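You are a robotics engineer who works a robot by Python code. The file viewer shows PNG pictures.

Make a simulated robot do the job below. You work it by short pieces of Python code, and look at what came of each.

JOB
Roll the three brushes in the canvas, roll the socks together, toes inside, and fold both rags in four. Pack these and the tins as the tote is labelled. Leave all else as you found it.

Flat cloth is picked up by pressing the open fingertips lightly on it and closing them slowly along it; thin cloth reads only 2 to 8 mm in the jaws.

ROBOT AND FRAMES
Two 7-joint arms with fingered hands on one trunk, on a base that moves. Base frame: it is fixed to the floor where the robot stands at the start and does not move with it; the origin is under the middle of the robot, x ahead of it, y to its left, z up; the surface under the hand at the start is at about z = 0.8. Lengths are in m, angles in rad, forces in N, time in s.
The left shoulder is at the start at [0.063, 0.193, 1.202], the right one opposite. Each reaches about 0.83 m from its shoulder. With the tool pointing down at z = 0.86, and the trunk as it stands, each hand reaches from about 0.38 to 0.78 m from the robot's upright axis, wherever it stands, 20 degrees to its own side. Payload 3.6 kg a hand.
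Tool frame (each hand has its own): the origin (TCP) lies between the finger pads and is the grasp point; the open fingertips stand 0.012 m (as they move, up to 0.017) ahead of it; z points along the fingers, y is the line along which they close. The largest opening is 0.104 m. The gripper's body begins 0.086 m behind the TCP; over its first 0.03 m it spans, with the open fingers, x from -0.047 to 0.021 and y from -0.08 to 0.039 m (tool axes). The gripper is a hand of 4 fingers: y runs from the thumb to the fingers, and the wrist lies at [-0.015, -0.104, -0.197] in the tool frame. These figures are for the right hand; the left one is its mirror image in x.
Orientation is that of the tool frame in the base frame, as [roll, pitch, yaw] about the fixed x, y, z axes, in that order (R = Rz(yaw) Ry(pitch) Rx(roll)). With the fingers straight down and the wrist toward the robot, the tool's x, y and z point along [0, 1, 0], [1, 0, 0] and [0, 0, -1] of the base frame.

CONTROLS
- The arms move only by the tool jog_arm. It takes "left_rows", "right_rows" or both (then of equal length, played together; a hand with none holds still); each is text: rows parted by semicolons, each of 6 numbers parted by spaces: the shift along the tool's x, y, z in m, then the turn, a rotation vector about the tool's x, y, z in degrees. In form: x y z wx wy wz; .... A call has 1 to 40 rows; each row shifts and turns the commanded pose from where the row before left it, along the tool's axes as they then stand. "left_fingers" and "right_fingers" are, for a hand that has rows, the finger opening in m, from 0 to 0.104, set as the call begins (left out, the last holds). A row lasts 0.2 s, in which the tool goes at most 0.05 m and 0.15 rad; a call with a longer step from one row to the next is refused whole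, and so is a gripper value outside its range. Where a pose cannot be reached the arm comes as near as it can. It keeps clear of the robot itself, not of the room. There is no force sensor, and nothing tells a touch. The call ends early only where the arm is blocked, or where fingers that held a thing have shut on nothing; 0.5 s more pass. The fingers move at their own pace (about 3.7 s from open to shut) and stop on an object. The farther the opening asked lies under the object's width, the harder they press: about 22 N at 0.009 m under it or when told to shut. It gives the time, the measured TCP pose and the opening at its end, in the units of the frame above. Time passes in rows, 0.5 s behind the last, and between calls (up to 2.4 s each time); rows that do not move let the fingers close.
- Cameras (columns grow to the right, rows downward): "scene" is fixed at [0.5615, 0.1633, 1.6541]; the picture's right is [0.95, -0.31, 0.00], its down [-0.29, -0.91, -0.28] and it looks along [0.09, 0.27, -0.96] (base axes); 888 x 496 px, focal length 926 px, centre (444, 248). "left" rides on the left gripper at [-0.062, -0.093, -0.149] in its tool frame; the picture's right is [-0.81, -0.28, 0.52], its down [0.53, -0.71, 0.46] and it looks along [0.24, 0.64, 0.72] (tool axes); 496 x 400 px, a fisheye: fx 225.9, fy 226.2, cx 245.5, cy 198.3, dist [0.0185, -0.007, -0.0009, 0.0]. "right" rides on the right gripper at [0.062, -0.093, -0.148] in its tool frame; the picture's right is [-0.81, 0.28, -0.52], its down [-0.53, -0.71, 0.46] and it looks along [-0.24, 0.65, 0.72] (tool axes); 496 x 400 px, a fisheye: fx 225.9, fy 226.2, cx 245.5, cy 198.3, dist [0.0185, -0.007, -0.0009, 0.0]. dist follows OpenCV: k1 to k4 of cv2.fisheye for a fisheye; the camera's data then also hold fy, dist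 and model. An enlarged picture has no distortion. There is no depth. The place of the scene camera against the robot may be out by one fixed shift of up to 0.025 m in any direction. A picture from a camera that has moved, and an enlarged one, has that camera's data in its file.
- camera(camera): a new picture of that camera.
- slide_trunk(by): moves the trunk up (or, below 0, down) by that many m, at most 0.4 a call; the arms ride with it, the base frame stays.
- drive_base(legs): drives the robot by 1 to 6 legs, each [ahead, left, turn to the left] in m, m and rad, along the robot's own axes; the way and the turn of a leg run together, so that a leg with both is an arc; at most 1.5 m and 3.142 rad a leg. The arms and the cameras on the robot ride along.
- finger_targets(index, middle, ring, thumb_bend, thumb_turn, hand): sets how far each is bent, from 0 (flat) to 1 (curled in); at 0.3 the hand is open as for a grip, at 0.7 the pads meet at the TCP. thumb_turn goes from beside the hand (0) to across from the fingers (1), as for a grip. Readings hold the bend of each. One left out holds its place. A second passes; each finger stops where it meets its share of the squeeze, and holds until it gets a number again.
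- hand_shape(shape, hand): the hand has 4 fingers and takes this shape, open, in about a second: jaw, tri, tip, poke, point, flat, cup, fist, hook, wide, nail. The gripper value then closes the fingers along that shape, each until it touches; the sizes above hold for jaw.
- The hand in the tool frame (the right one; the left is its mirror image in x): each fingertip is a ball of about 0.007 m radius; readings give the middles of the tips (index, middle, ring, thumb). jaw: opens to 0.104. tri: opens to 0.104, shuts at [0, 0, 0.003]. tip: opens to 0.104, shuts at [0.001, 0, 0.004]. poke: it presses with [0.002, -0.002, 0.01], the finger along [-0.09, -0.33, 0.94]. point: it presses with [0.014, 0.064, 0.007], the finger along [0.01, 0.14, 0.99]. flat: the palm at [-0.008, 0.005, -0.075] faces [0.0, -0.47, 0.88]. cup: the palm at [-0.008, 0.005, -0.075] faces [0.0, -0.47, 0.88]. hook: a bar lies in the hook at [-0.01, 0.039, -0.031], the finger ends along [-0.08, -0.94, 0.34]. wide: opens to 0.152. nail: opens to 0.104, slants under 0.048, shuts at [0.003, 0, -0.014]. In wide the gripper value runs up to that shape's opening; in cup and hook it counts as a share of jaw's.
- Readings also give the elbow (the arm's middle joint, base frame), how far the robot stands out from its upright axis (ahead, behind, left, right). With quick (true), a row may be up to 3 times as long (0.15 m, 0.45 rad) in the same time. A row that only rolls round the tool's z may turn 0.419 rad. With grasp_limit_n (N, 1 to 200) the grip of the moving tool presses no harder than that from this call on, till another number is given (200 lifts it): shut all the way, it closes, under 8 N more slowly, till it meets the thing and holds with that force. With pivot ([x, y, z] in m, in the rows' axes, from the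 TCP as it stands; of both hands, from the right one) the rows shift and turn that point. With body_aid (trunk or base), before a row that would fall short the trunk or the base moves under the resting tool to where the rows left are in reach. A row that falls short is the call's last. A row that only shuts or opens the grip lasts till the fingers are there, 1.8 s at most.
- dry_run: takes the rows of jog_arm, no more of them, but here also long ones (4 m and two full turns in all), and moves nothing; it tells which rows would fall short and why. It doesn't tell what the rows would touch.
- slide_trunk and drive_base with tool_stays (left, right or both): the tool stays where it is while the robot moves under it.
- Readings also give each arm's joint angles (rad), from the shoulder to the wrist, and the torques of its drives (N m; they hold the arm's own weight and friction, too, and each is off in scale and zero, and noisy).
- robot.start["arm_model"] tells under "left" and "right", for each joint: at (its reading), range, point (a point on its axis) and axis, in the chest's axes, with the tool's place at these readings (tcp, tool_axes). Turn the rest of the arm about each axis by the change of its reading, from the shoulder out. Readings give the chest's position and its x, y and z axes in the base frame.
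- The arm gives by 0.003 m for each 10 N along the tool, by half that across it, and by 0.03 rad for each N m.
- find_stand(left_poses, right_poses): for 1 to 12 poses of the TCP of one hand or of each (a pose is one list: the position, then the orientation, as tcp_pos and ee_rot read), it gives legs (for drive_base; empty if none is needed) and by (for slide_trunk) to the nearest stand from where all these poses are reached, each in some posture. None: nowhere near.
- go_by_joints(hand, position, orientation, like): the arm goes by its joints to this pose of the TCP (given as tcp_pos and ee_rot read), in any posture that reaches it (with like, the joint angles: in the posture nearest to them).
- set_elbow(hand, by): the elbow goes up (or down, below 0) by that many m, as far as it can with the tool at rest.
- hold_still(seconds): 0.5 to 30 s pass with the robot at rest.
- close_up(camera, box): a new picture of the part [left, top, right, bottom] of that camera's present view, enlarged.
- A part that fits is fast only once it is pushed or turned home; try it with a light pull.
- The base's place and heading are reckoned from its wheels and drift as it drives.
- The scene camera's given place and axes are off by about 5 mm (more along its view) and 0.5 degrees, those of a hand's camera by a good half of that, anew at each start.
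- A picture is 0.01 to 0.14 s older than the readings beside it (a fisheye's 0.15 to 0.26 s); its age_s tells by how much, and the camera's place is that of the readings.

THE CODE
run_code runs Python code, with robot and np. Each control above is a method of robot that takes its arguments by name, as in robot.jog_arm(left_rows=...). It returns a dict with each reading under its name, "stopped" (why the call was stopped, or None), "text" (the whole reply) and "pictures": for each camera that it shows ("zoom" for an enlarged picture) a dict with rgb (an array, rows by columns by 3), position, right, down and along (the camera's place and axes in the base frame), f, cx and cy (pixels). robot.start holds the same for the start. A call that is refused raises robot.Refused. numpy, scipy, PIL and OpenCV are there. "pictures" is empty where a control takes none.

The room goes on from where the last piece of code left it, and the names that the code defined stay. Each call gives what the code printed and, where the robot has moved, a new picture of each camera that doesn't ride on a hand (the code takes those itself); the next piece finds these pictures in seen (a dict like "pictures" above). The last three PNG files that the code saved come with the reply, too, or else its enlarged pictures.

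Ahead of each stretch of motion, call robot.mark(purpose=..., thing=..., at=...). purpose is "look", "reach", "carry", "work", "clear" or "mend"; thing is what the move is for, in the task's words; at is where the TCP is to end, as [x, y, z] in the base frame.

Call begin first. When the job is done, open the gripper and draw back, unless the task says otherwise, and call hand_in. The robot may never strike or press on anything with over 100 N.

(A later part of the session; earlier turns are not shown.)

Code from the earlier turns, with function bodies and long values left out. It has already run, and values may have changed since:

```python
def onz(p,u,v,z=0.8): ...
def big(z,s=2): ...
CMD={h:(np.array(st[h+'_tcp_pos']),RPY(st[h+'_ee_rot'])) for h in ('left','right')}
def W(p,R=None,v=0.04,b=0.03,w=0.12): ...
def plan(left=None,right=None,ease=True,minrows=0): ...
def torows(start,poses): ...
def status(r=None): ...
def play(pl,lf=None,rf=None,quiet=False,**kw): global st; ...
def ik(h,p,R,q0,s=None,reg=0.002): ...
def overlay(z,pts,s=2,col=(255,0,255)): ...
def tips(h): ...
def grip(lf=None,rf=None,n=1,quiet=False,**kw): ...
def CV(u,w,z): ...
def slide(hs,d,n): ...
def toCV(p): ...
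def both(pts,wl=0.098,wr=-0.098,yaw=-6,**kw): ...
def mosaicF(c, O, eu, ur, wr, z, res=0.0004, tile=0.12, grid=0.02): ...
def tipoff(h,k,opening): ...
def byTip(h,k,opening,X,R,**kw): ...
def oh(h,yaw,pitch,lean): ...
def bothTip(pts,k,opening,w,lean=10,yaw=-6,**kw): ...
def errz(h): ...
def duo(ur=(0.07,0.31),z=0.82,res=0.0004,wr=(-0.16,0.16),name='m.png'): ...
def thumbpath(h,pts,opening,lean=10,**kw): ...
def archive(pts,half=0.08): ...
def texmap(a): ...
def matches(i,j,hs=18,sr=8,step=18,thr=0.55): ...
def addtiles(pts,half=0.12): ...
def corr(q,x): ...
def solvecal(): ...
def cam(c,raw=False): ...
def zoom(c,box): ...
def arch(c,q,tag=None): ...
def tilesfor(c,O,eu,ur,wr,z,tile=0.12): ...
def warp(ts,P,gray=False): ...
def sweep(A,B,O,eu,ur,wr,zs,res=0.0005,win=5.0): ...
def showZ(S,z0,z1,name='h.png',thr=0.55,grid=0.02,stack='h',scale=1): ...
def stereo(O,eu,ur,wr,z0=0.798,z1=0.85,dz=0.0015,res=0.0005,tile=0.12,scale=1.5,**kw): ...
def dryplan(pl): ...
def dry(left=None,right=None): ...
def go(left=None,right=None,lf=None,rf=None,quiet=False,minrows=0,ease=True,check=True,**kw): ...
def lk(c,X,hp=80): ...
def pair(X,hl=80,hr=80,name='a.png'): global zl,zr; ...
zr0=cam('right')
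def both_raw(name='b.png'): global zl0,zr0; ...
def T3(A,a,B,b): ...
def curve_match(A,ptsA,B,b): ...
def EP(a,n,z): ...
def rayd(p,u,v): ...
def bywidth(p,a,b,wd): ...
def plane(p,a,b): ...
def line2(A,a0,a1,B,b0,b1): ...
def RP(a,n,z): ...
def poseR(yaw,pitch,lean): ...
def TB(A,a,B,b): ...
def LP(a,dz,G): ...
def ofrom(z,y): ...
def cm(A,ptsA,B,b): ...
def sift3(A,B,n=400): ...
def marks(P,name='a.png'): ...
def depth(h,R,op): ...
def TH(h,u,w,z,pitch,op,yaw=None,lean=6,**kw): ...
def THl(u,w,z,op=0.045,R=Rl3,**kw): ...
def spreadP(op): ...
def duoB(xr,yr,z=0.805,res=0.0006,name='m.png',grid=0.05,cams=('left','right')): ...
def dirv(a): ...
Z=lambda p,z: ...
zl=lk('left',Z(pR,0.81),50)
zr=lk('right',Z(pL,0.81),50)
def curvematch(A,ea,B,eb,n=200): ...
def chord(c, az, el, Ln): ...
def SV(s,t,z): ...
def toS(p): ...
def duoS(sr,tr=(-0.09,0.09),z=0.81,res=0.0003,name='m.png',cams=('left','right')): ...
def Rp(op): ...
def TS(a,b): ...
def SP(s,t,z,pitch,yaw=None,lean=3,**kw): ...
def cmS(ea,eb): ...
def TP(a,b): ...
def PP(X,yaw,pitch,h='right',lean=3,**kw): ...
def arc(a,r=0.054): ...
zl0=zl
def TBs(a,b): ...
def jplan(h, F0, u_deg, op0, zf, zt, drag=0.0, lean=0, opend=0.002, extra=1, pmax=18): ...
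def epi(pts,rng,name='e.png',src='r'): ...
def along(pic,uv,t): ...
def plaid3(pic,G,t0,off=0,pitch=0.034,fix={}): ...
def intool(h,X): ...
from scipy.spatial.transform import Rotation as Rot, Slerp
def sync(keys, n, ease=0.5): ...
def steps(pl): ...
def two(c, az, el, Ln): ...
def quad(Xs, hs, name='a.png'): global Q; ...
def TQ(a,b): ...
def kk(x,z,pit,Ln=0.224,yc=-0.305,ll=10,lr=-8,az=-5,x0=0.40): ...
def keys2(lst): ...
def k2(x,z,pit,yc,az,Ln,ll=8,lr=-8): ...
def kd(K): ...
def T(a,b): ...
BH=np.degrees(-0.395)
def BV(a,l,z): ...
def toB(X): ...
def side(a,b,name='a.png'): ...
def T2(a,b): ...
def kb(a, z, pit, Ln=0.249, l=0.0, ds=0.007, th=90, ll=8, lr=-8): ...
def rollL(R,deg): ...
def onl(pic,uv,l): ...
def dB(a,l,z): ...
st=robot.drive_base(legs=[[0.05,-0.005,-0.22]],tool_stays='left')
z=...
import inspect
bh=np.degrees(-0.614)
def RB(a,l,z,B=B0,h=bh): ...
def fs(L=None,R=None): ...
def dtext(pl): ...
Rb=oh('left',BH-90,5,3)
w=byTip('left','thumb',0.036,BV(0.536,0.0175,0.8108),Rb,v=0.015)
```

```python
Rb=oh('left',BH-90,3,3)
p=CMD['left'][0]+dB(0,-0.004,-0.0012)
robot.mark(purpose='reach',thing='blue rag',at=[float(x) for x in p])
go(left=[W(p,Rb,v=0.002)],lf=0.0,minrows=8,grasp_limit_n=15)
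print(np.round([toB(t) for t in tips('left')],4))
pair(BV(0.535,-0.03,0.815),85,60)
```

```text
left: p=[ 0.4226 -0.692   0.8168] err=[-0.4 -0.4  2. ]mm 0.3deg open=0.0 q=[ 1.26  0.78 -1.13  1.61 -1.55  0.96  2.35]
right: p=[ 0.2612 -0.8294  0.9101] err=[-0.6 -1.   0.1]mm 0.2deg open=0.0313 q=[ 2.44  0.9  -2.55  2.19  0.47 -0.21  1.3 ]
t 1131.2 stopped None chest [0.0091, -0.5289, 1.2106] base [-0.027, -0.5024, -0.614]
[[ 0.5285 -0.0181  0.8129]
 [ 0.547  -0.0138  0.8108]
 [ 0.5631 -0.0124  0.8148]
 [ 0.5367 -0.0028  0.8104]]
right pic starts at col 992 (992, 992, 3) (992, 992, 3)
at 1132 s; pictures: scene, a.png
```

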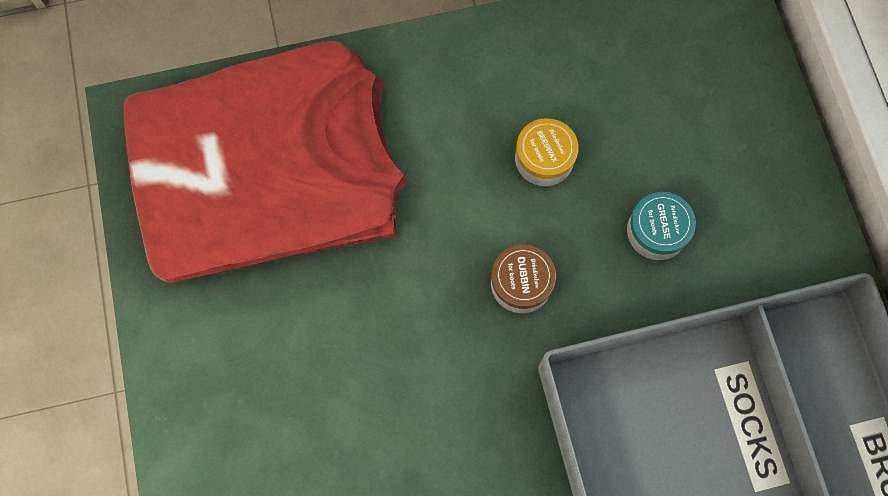

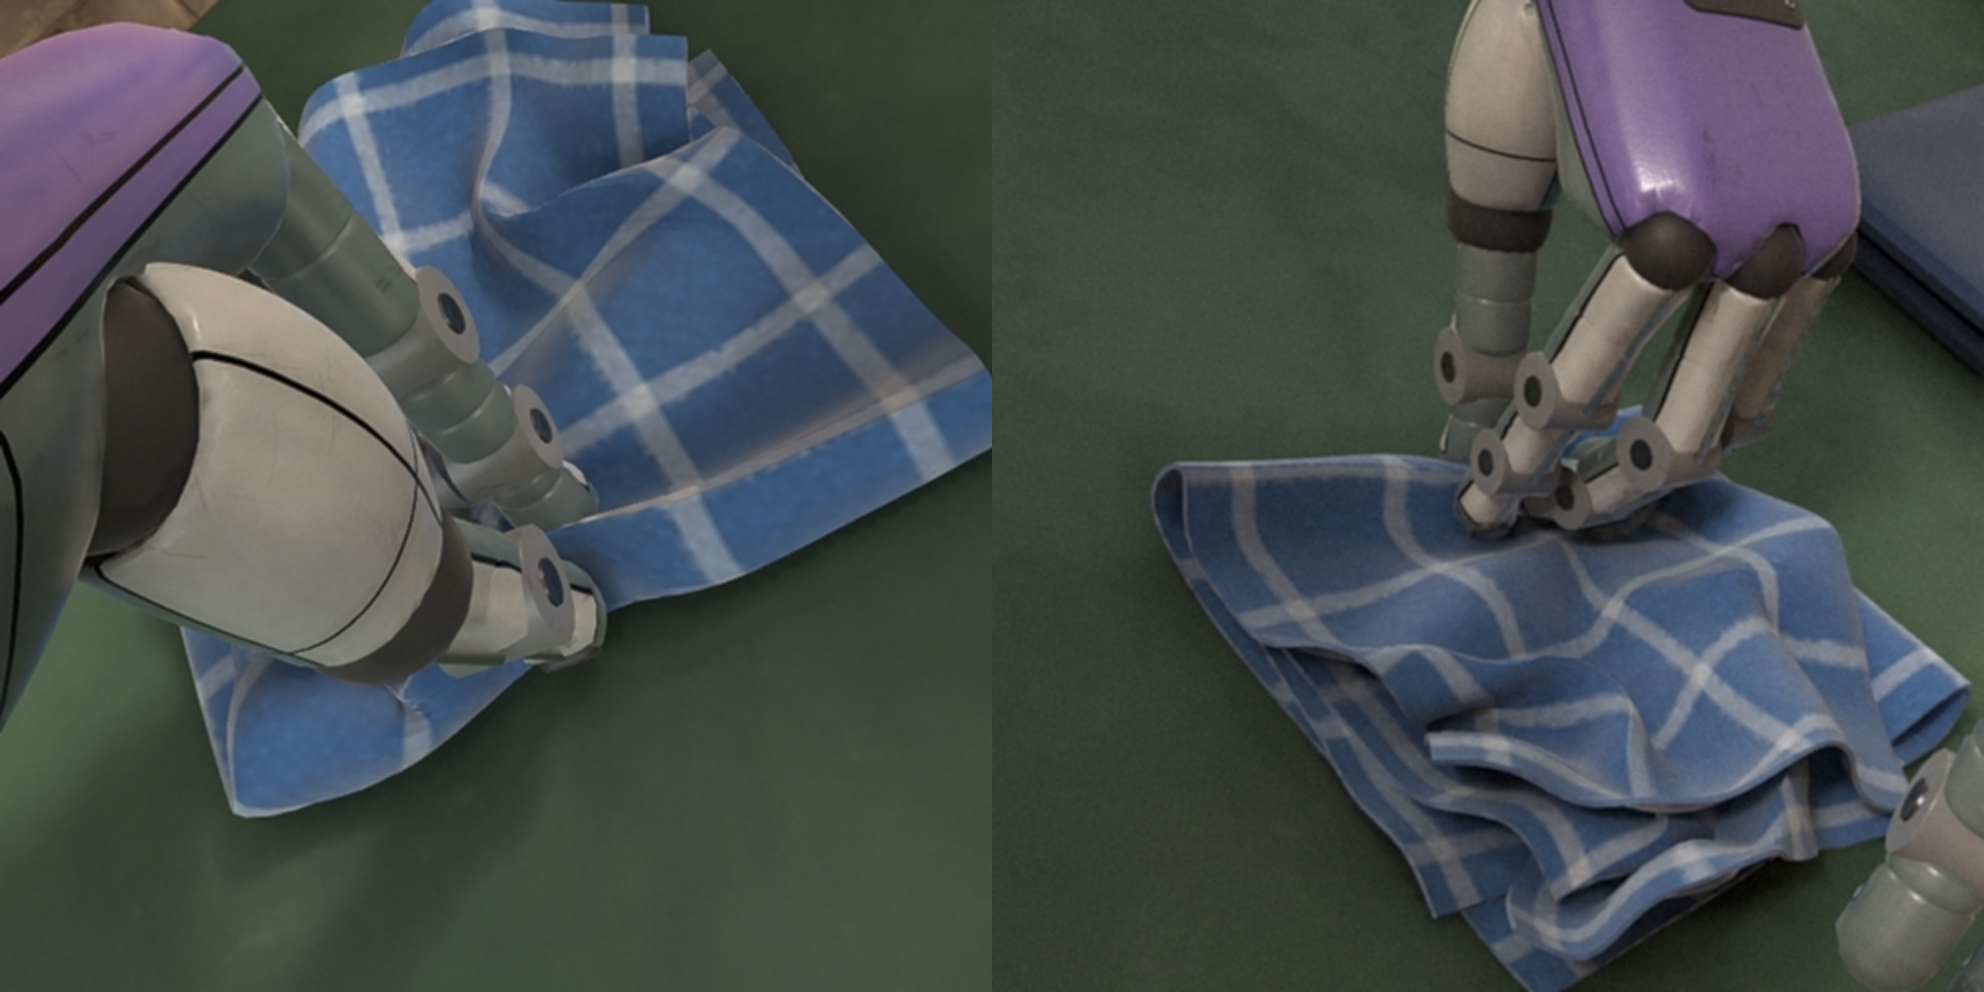

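```python
p=CMD['left'][0]+dB(0,-0.004,0.06)
robot.mark(purpose='carry',thing='blue rag',at=[float(x) for x in p])
go(left=[W(p,oh('left',BH-90,8,3),v=0.01)])
pair(BV(0.535,-0.03,0.84),95,70)
```

```text
left: p=[ 0.4214 -0.6949  0.8747] err=[-0.1  0.4 -0.1]mm 0.2deg open=0.0 q=[ 1.32  0.85 -1.08  1.71 -1.45  0.98  2.37]
right: p=[ 0.2614 -0.8295  0.9102] err=[-0.4 -1.1  0.2]mm 0.2deg open=0.0313 q=[ 2.44  0.9  -2.55  2.19  0.47 -0.21  1.3 ]
t 1133.5 stopped None chest [0.0094, -0.5291, 1.2102] base [-0.027, -0.5024, -0.614]
right pic starts at col 992 (992, 992, 3) (992, 992, 3)
at 1134 s; pictures: scene, a.png
```

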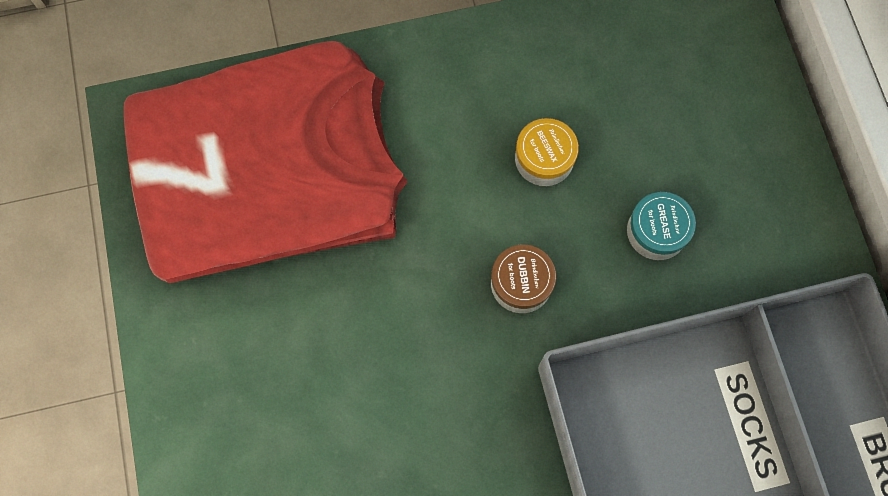

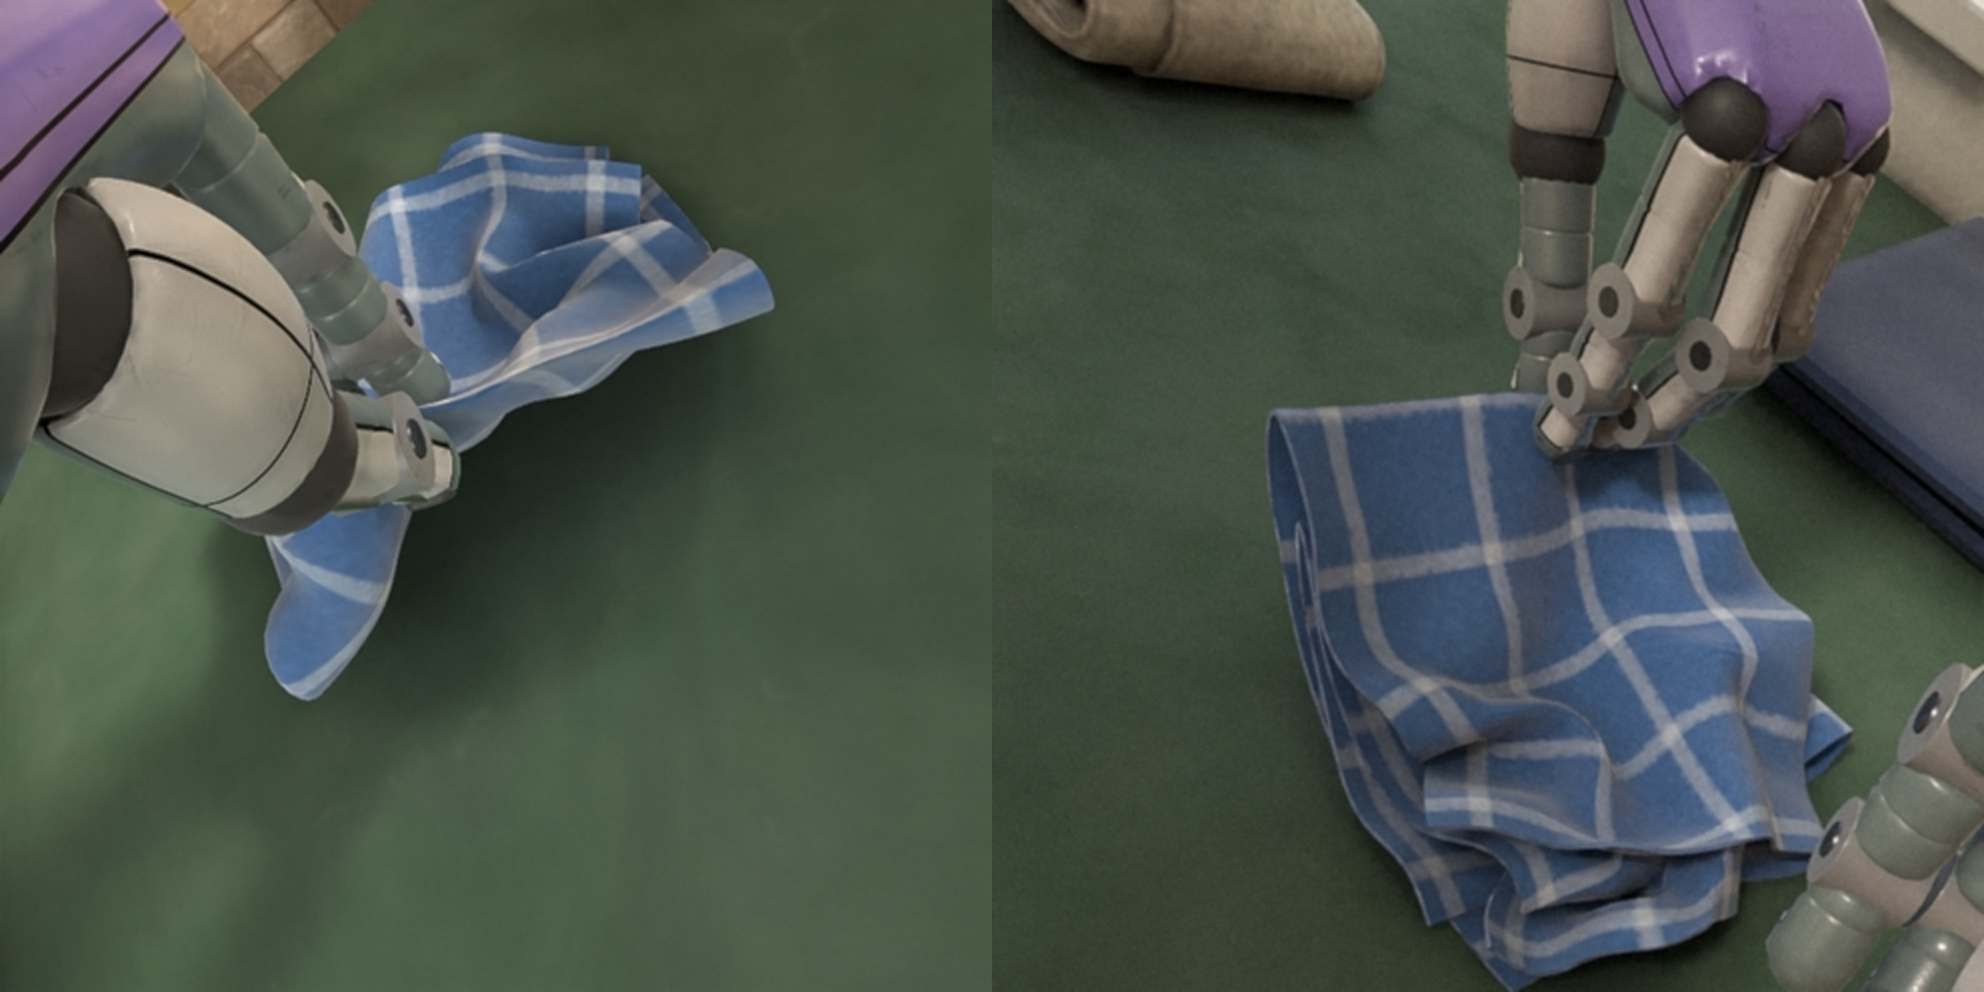

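```python
z=lk('right',BV(0.468,-0.025,0.85),28); big(z).save('a.png')
for uv in [(1275,412),(1300,520)]:
    print(np.round(toB(onl(zr,(uv[0]-992)/2,uv[1]/2,-0.015)),3) if False else '')
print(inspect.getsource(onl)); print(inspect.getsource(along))
```

```text
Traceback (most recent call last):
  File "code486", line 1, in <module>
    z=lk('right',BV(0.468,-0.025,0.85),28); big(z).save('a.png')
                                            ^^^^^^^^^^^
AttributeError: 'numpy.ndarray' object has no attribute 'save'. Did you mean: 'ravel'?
at 1137 s; pictures: 4085_zoom.png
```

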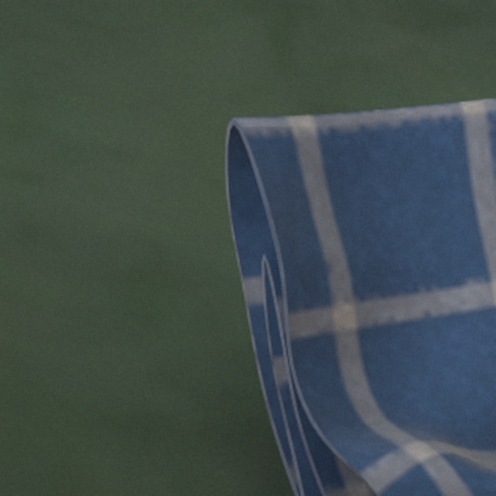

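```python
p=BV(0.535,-0.04,0.985)
robot.mark(purpose='carry',thing='blue rag',at=[float(x) for x in p])
go(left=[W(p,oh('left',BH-90,15,3),v=0.014)])
pair(BV(0.535,-0.04,0.90),95,85)
```

```text
left: p=[ 0.411  -0.7171  0.9849] err=[-0.   0.2 -0.1]mm 0.1deg open=0.0 q=[ 1.44  0.87 -0.97  1.82 -1.35  1.03  2.51]
right: p=[ 0.2614 -0.8296  0.91  ] err=[-0.4 -1.2  0. ]mm 0.2deg open=0.0313 q=[ 2.44  0.9  -2.55  2.19  0.47 -0.21  1.3 ]
t 1139.6 stopped None chest [0.0095, -0.5292, 1.2102] base [-0.027, -0.5024, -0.614]
right pic starts at col 992 (992, 992, 3) (992, 992, 3)
at 1140 s; pictures: scene, a.png
```

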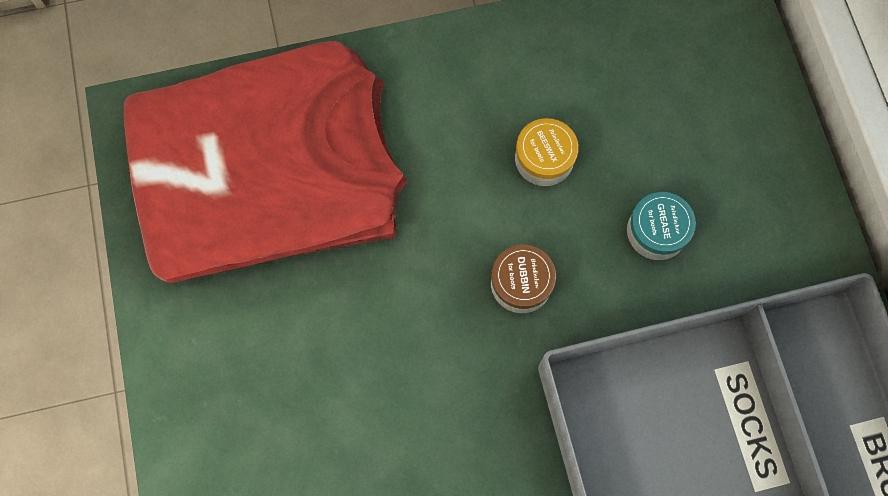

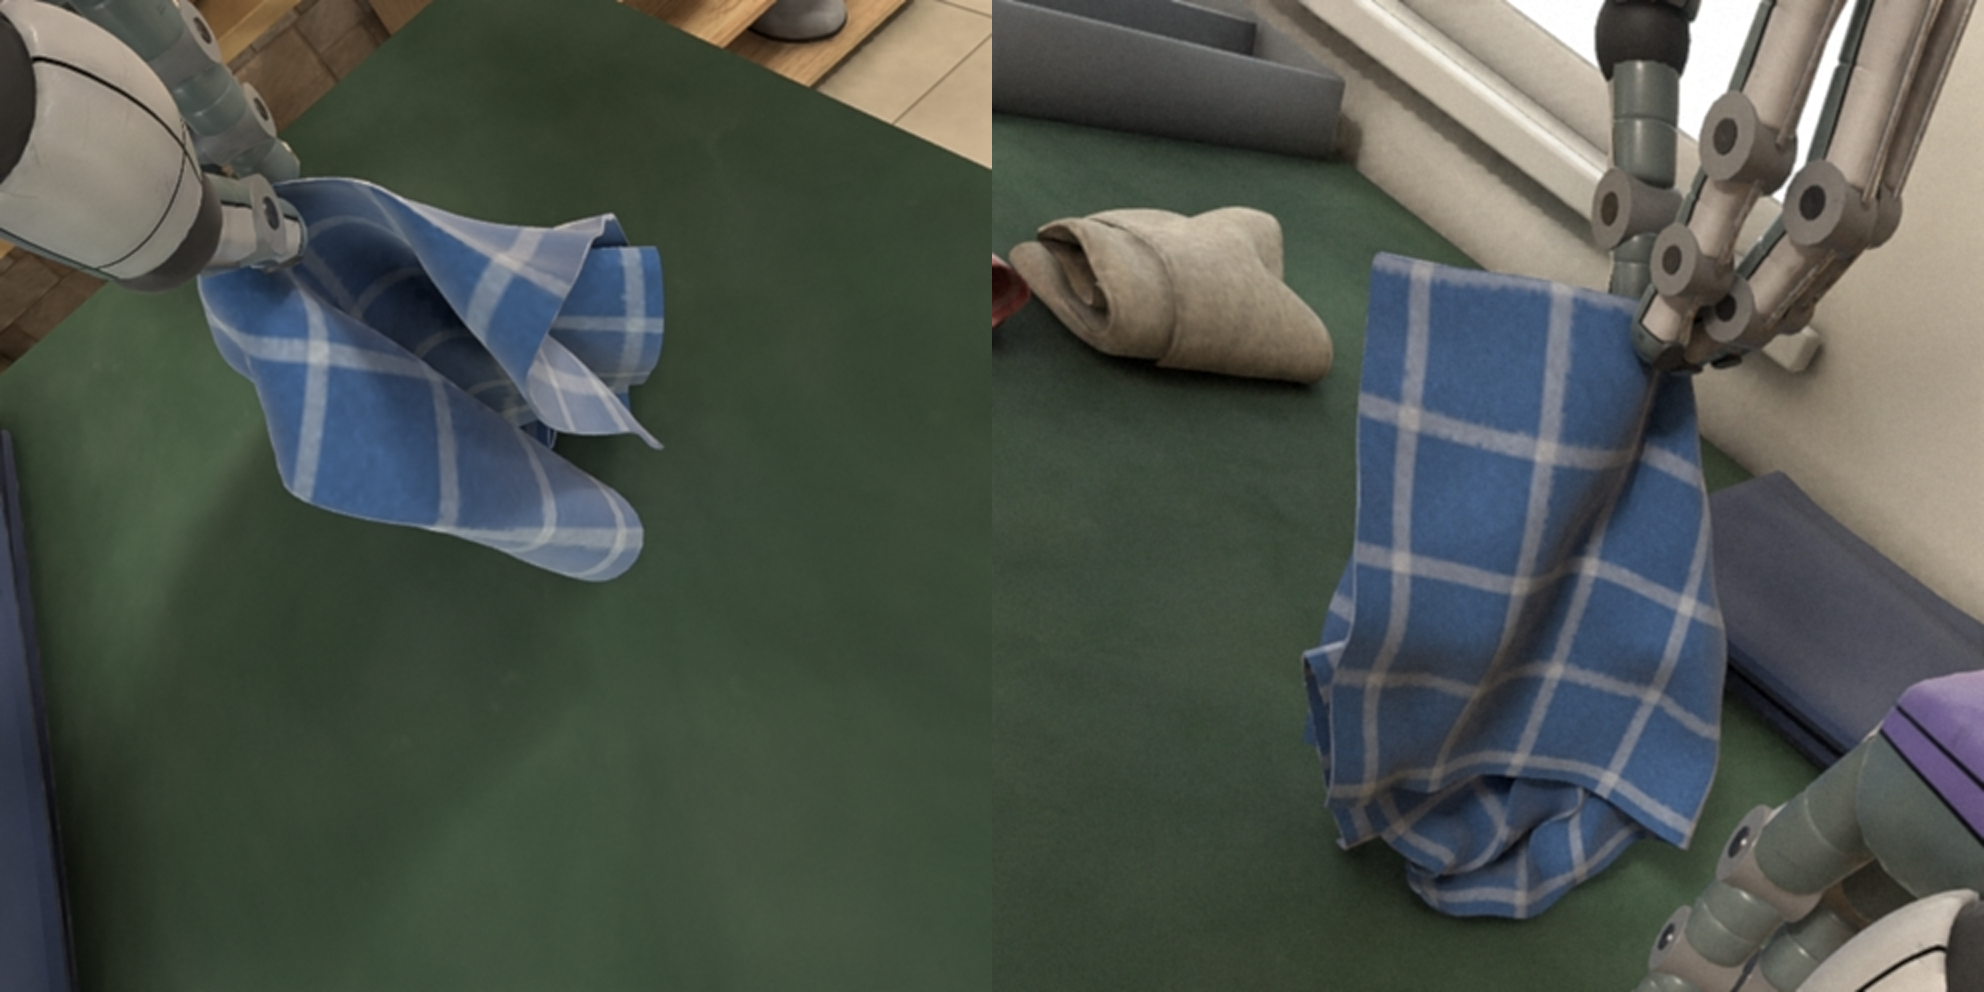

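```python
pair(BV(0.51,-0.05,0.86),50,55)
both_raw()
```

```text
right pic starts at col 992 (992, 992, 3) (992, 992, 3)
at 1141 s; pictures: a.png, b.png
```

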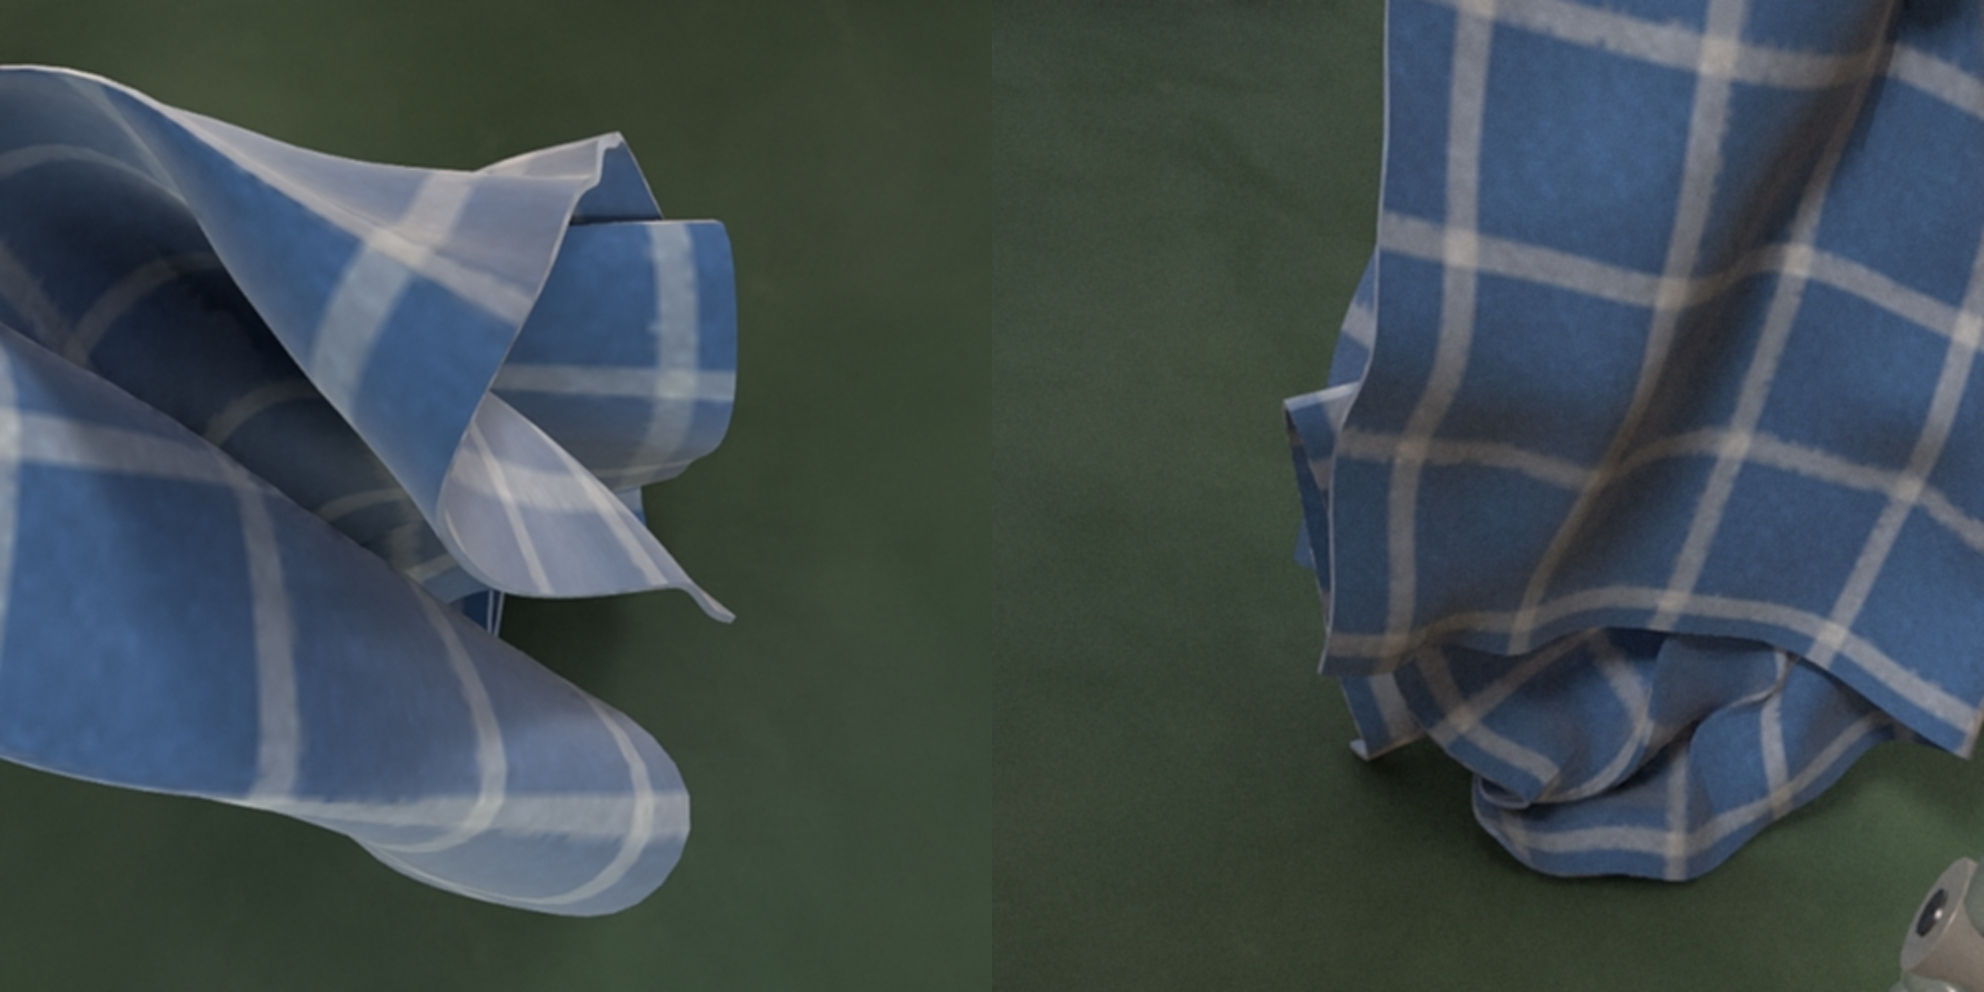

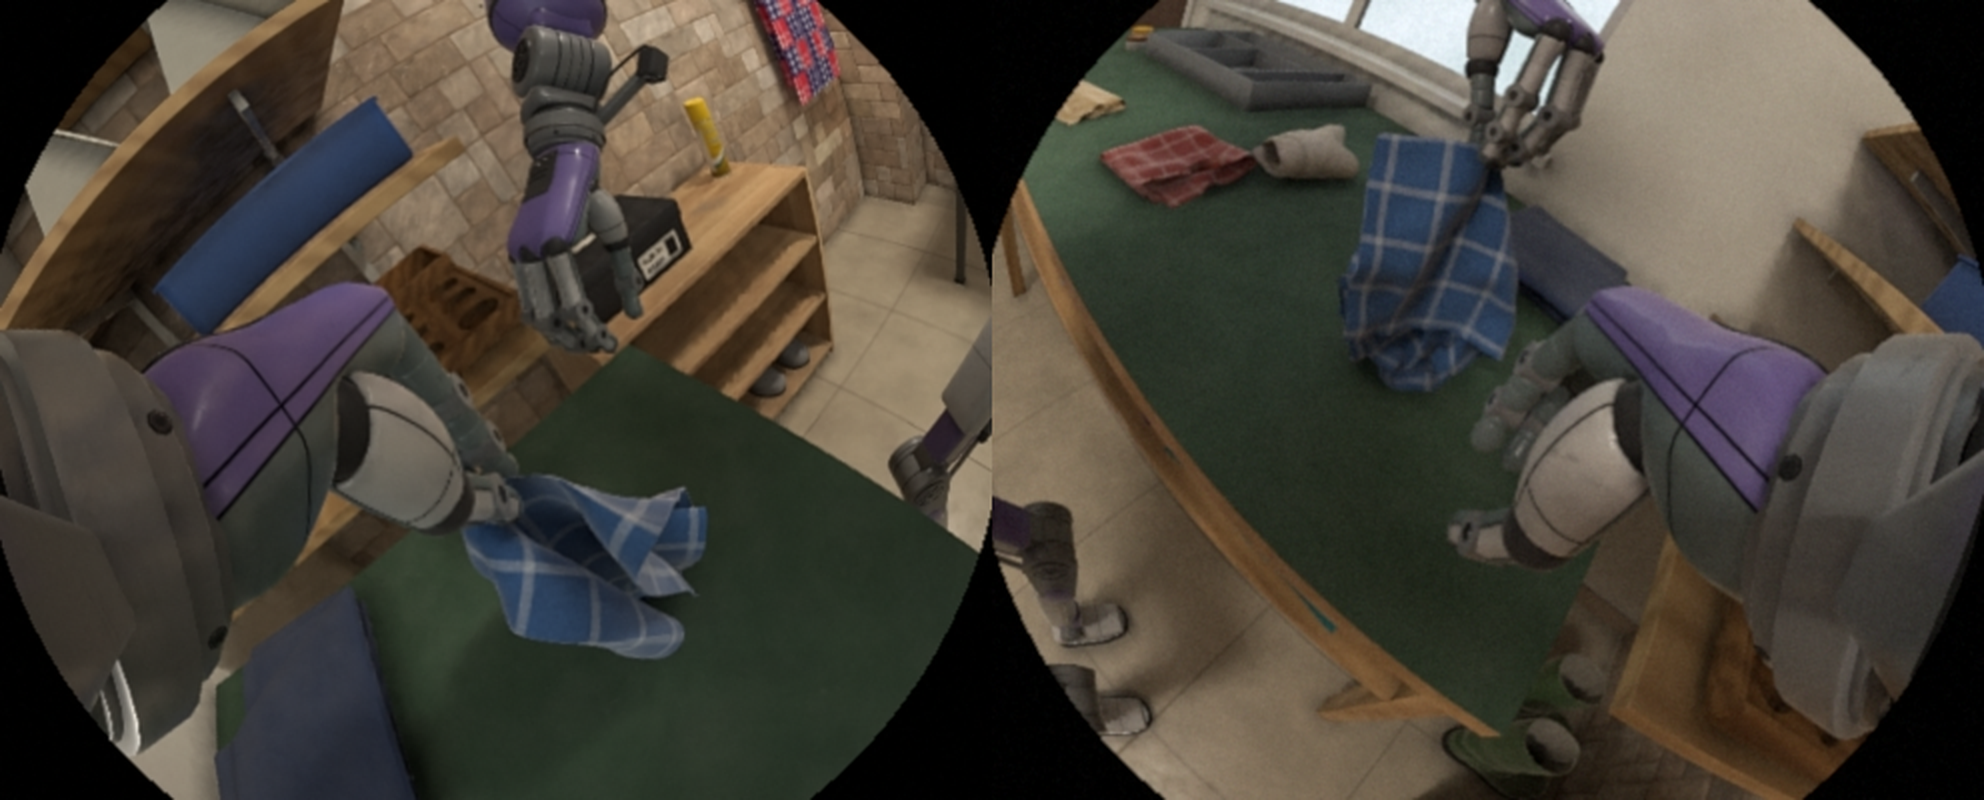

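```python
for nm,a,b in [('inner end',(722,222),(1286,402)),('inner stripe',(668,224),(1335,392)),('L4 corner',(620,135),(1322,672)),('L1 corner',(732,618),(1352,745))]:
    X,e=TBs(a,b); print(nm,np.round(toB(X),4),np.round(e,4))
X,e=TB(zl0,(645,530),zr0,(1380-992,135)); print(toB(X),e)
print(np.round(toB(zl['position']),3),np.round(toB(zr['position']),3))
for uv in [(1480,790),(1690,878),(1530,805),(1560,775),(1975,755)]:
    print(uv,[np.round(toB(onz(zr,(uv[0]-992)/2,uv[1]/2,z)),3) for z in (0.803,0.82,0.84)])
```

```text
inner end [ 0.4598 -0.0422  0.8875] [0.0002 0.0002]
inner stripe [ 0.466  -0.0437  0.8903] [0.0001 0.0001]
L4 corner [ 0.4591 -0.0745  0.8632] [0.0042 0.0042]
L1 corner [ 0.491  -0.0371  0.7987] [0.0054 0.0054]
[0.4876 0.0021 0.9671] [0.002 0.002]
[0.48  0.088 1.108] [ 0.32  -0.233  1.054]
(1480, 790) [array([ 0.512, -0.059,  0.803]), array([ 0.499, -0.071,  0.82 ]), array([ 0.484, -0.085,  0.84 ])]
(1690, 878) [array([ 0.542, -0.092,  0.803]), array([ 0.527, -0.102,  0.82 ]), array([ 0.51 , -0.113,  0.84 ])]
(1530, 805) [array([ 0.52 , -0.066,  0.803]), array([ 0.506, -0.077,  0.82 ]), array([ 0.491, -0.09 ,  0.84 ])]
(1560, 775) [array([ 0.531, -0.06 ,  0.803]), array([ 0.517, -0.072,  0.82 ]), array([ 0.5  , -0.086,  0.84 ])]
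(1975, 755) [array([ 0.639, -0.083,  0.803]), array([ 0.618, -0.094,  0.82 ]), array([ 0.592, -0.105,  0.84 ])]
at 1141 s; pictures: none, as the robot has not moved
```

```python
for ymid in (-55,-45,-35):
  for pm in (25,35,45):
    for yend in (-8,):
      pl=plan([W(BV(0.53,-0.035,0.975),oh('left',bh+ymid,pm,0)),W(BV(0.52,-0.035,0.955),oh('left',bh+yend,15,-5))],None,True,0)
      print(ymid,pm,yend,len(pl['left']),dtext(pl))
```

```text
-55 25 -8 12 ['every row is in reach']
-55 35 -8 14 ['every row is in reach']
-55 45 -8 15 ['every row is in reach']
-45 25 -8 12 ['every row is in reach']
-45 35 -8 14 ['every row is in reach']
-45 45 -8 15 ['every row is in reach']
-35 25 -8 12 ['every row is in reach']
-35 35 -8 14 ['every row is in reach']
-35 45 -8 15 ['every row is in reach']
at 1141 s; pictures: scene
```

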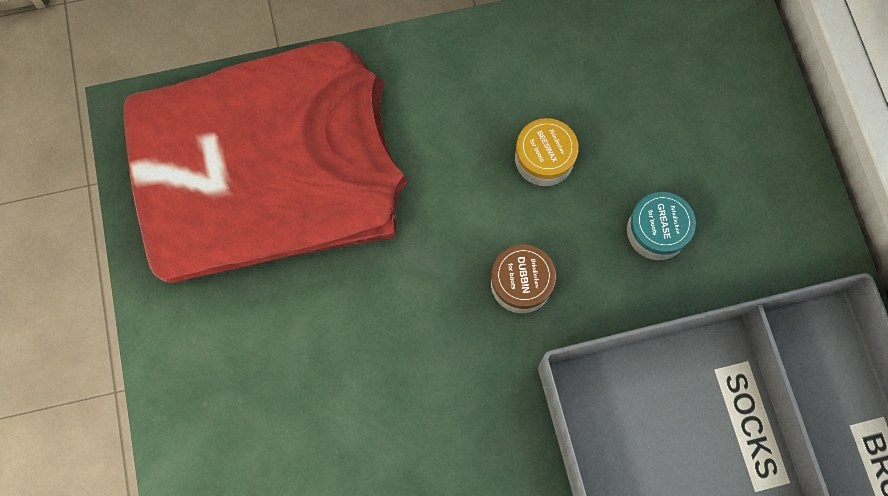

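```python
def simq(pl,h):
    q=np.array(st[h+'_joint angles']); out=[]; prev=CMD[h]
    for p,R in pl[h]:
        for t in (0.5,1.0):
            pp=prev[0]+(p-prev[0])*t; RR=Slerp([0,1],Rot.from_matrix([prev[1],R]))(t).as_matrix()
            q,e1,e2=ik(h,pp,RR,q)
        prev=(p,R); out.append(np.r_[q,e1*1000,e2])
    return np.array(out)
np.set_printoptions(linewidth=160,suppress=True)
for ymid,pm,lm in ((-55,35,0),(-55,50,0),(-45,45,0),(-60,45,15),(-65,55,0)):
    pl=plan([W(BV(0.53,-0.035,0.975),oh('left',bh+ymid,pm,lm)),W(BV(0.52,-0.035,0.955),oh('left',bh-8,15,-5))],None,True,0)
    Q=simq(pl,'left'); print(ymid,pm,lm); print(np.round(Q[:,4:7].T,2))
```

```text
-55 35 0
[[-1.36 -1.41 -1.47 -1.56 -1.74 -2.02 -2.22 -2.41 -2.6  -2.79 -2.85 -2.85 -2.85 -2.85]
 [ 0.97  0.83  0.68  0.53  0.38  0.66  0.99  1.2   1.34  1.44  1.49  1.53  1.55  1.56]
 [ 2.53  2.57  2.63  2.72  2.88  2.99  2.99  2.99  2.99  2.99  2.99  2.99  2.99  2.99]]
-55 50 0
[[-1.34 -1.34 -1.32 -1.29 -1.23 -1.15 -1.16 -1.98 -2.24 -2.41 -2.6  -2.79 -2.85 -2.85 -2.85 -2.85]
 [ 0.97  0.82  0.67  0.53  0.39  0.3   0.18  0.38  0.66  0.93  1.14  1.29  1.39  1.46  1.53  1.56]
 [ 2.5   2.48  2.44  2.38  2.28  2.13  2.12  2.86  2.99  2.99  2.99  2.99  2.99  2.99  2.99  2.99]]
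-45 45 0
[[-1.36 -1.41 -1.47 -1.58 -1.77 -2.   -2.14 -2.29 -2.46 -2.63 -2.81 -2.85 -2.85 -2.85 -2.85]
 [ 0.97  0.82  0.66  0.5   0.36  0.38  0.41  0.67  0.93  1.12  1.28  1.38  1.46  1.53  1.56]
 [ 2.53  2.57  2.63  2.72  2.89  2.99  2.99  2.99  2.99  2.99  2.99  2.99  2.99  2.99  2.99]]
-60 45 15
[[-1.31 -1.23 -1.14 -1.04 -0.94 -0.9  -1.03 -1.3  -1.86 -2.13 -2.35 -2.55 -2.75 -2.85 -2.85 -2.85 -2.85]
 [ 0.99  0.9   0.83  0.77  0.73  0.66  0.48  0.31  0.6   1.01  1.23  1.37  1.46  1.51  1.53  1.55  1.56]
 [ 2.48  2.4   2.31  2.21  2.1   2.06  2.24  2.58  2.99  2.99  2.99  2.99  2.99  2.99  2.99  2.99  2.99]]
-65 55 0
[[-1.32 -1.27 -1.19 -1.1  -0.99 -0.89 -0.84 -0.93 -1.02 -0.71 -0.41 -0.21 -0.08  0.03  0.13  0.23  0.32  0.37]
 [ 0.98  0.86  0.75  0.67  0.61  0.6   0.59  0.38  0.11 -0.18 -0.37 -0.56 -0.75 -0.94 -1.12 -1.3  -1.46 -1.53]
 [ 2.48  2.4   2.29  2.15  1.99  1.83  1.72  1.87  2.08  1.9   1.69  1.56  1.5   1.47  1.47  1.49  1.51  1.53]]
at 1141 s; pictures: none, as the robot has not moved
```

```python
pl=plan([W(BV(0.53,-0.035,0.98),oh('left',bh-65,56,0),w=0.10),W(BV(0.522,-0.035,0.955),oh('left',bh-8,15,-5),w=0.08)],None,True,0)
print(dtext(pl),len(pl['left']))
robot.mark(purpose='mend',thing='blue rag',at=[float(x) for x in BV(0.522,-0.035,0.955)])
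try: play(pl)
except RuntimeError as e: print(e)
pair(BV(0.51,-0.06,0.88),85,85)
```

```text
['every row is in reach'] 25
left: p=[ 0.4008 -0.7084  0.9551] err=[-0.1 -0.7  0.1]mm 0.3deg open=0.0 q=[ 1.9   0.74 -1.78  2.36  0.4  -1.5   1.58]
right: p=[ 0.2614 -0.8295  0.9101] err=[-0.4 -1.1  0.1]mm 0.2deg open=0.0313 q=[ 2.45  0.89 -2.55  2.2   0.47 -0.21  1.3 ]
t 1146.0 stopped None chest [0.0095, -0.5293, 1.2098] base [-0.027, -0.5024, -0.614]
right pic starts at col 992 (992, 992, 3) (992, 992, 3)
at 1146 s; pictures: scene, a.png
```

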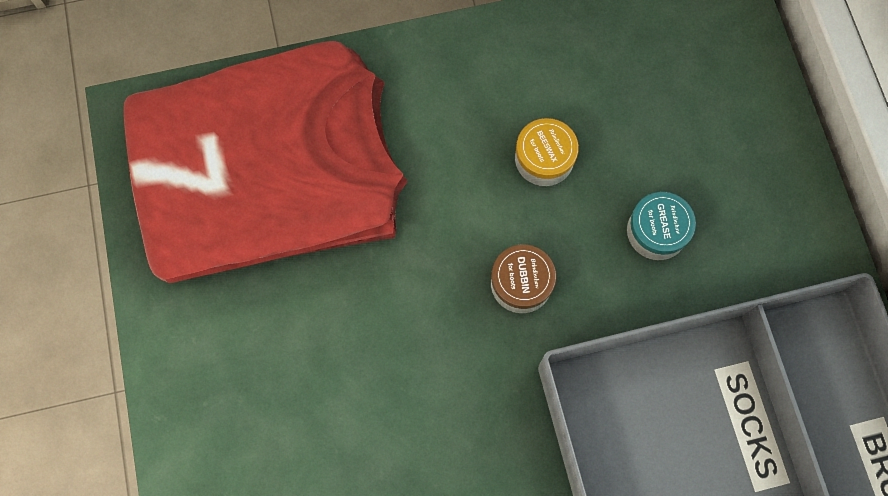

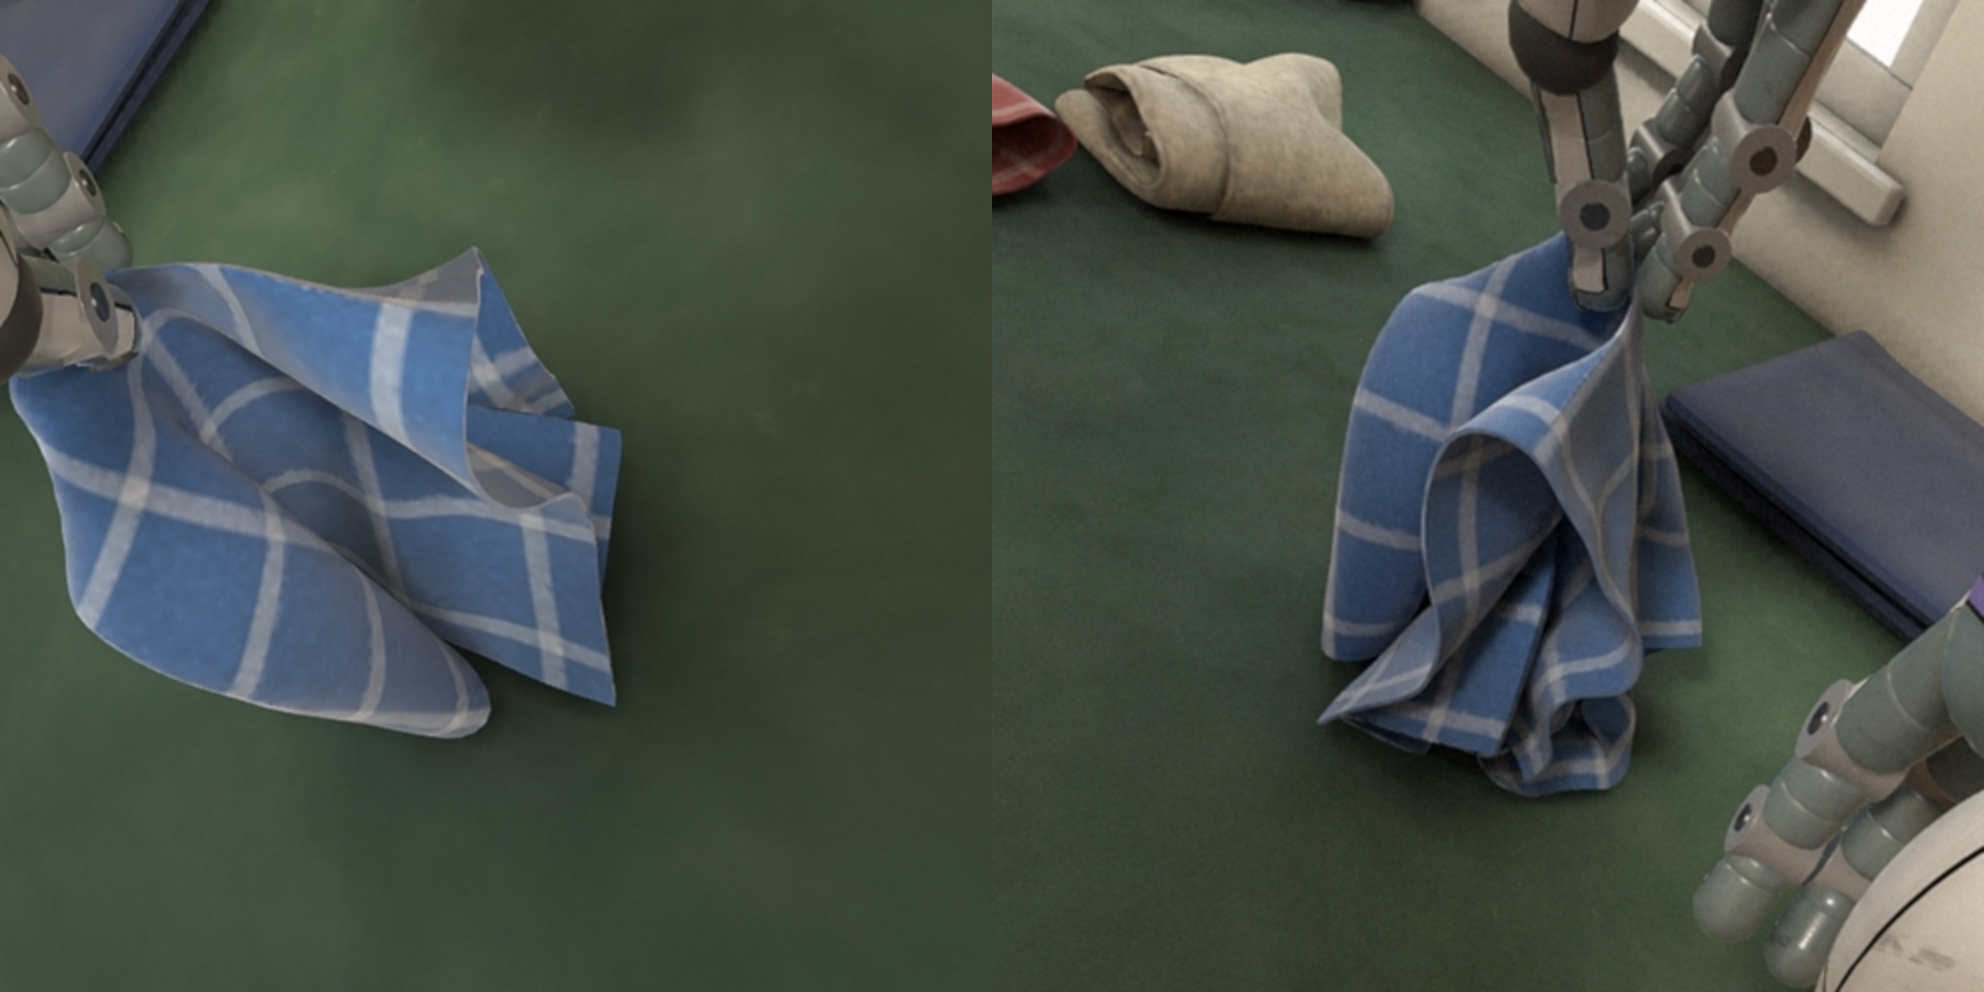

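```python
for nm,a,b in [('inner end',(620,430),(1497,752)),('inner stripe',(585,425),(1502,725)),('L1 corner',(615,705),(1318,722)),('outer end',(470,315),(1545,445)),('outer end2',(468,400),(1480,430)),('tubeL12 bottom',(480,730),(1325,655))]:
    X,e=TBs(a,b); print(nm,np.round(toB(X),4),np.round(e,4))
pair(BV(0.48,-0.08,0.84),45,42)
```

```text
inner end [ 0.4865 -0.0898  0.8411] [0.0011 0.0011]
inner stripe [ 0.4896 -0.0852  0.8467] [0.0007 0.0007]
L1 corner [ 0.4631 -0.0431  0.8106] [0.0005 0.0005]
outer end [ 0.4702 -0.0796  0.9358] [0.0017 0.0017]
outer end2 [ 0.4624 -0.069   0.932 ] [0.0009 0.0009]
tubeL12 bottom [ 0.4796 -0.0155  0.808 ] [0.0007 0.0007]
right pic starts at col 992 (992, 992, 3) (992, 992, 3)
at 1146 s; pictures: a.png
```

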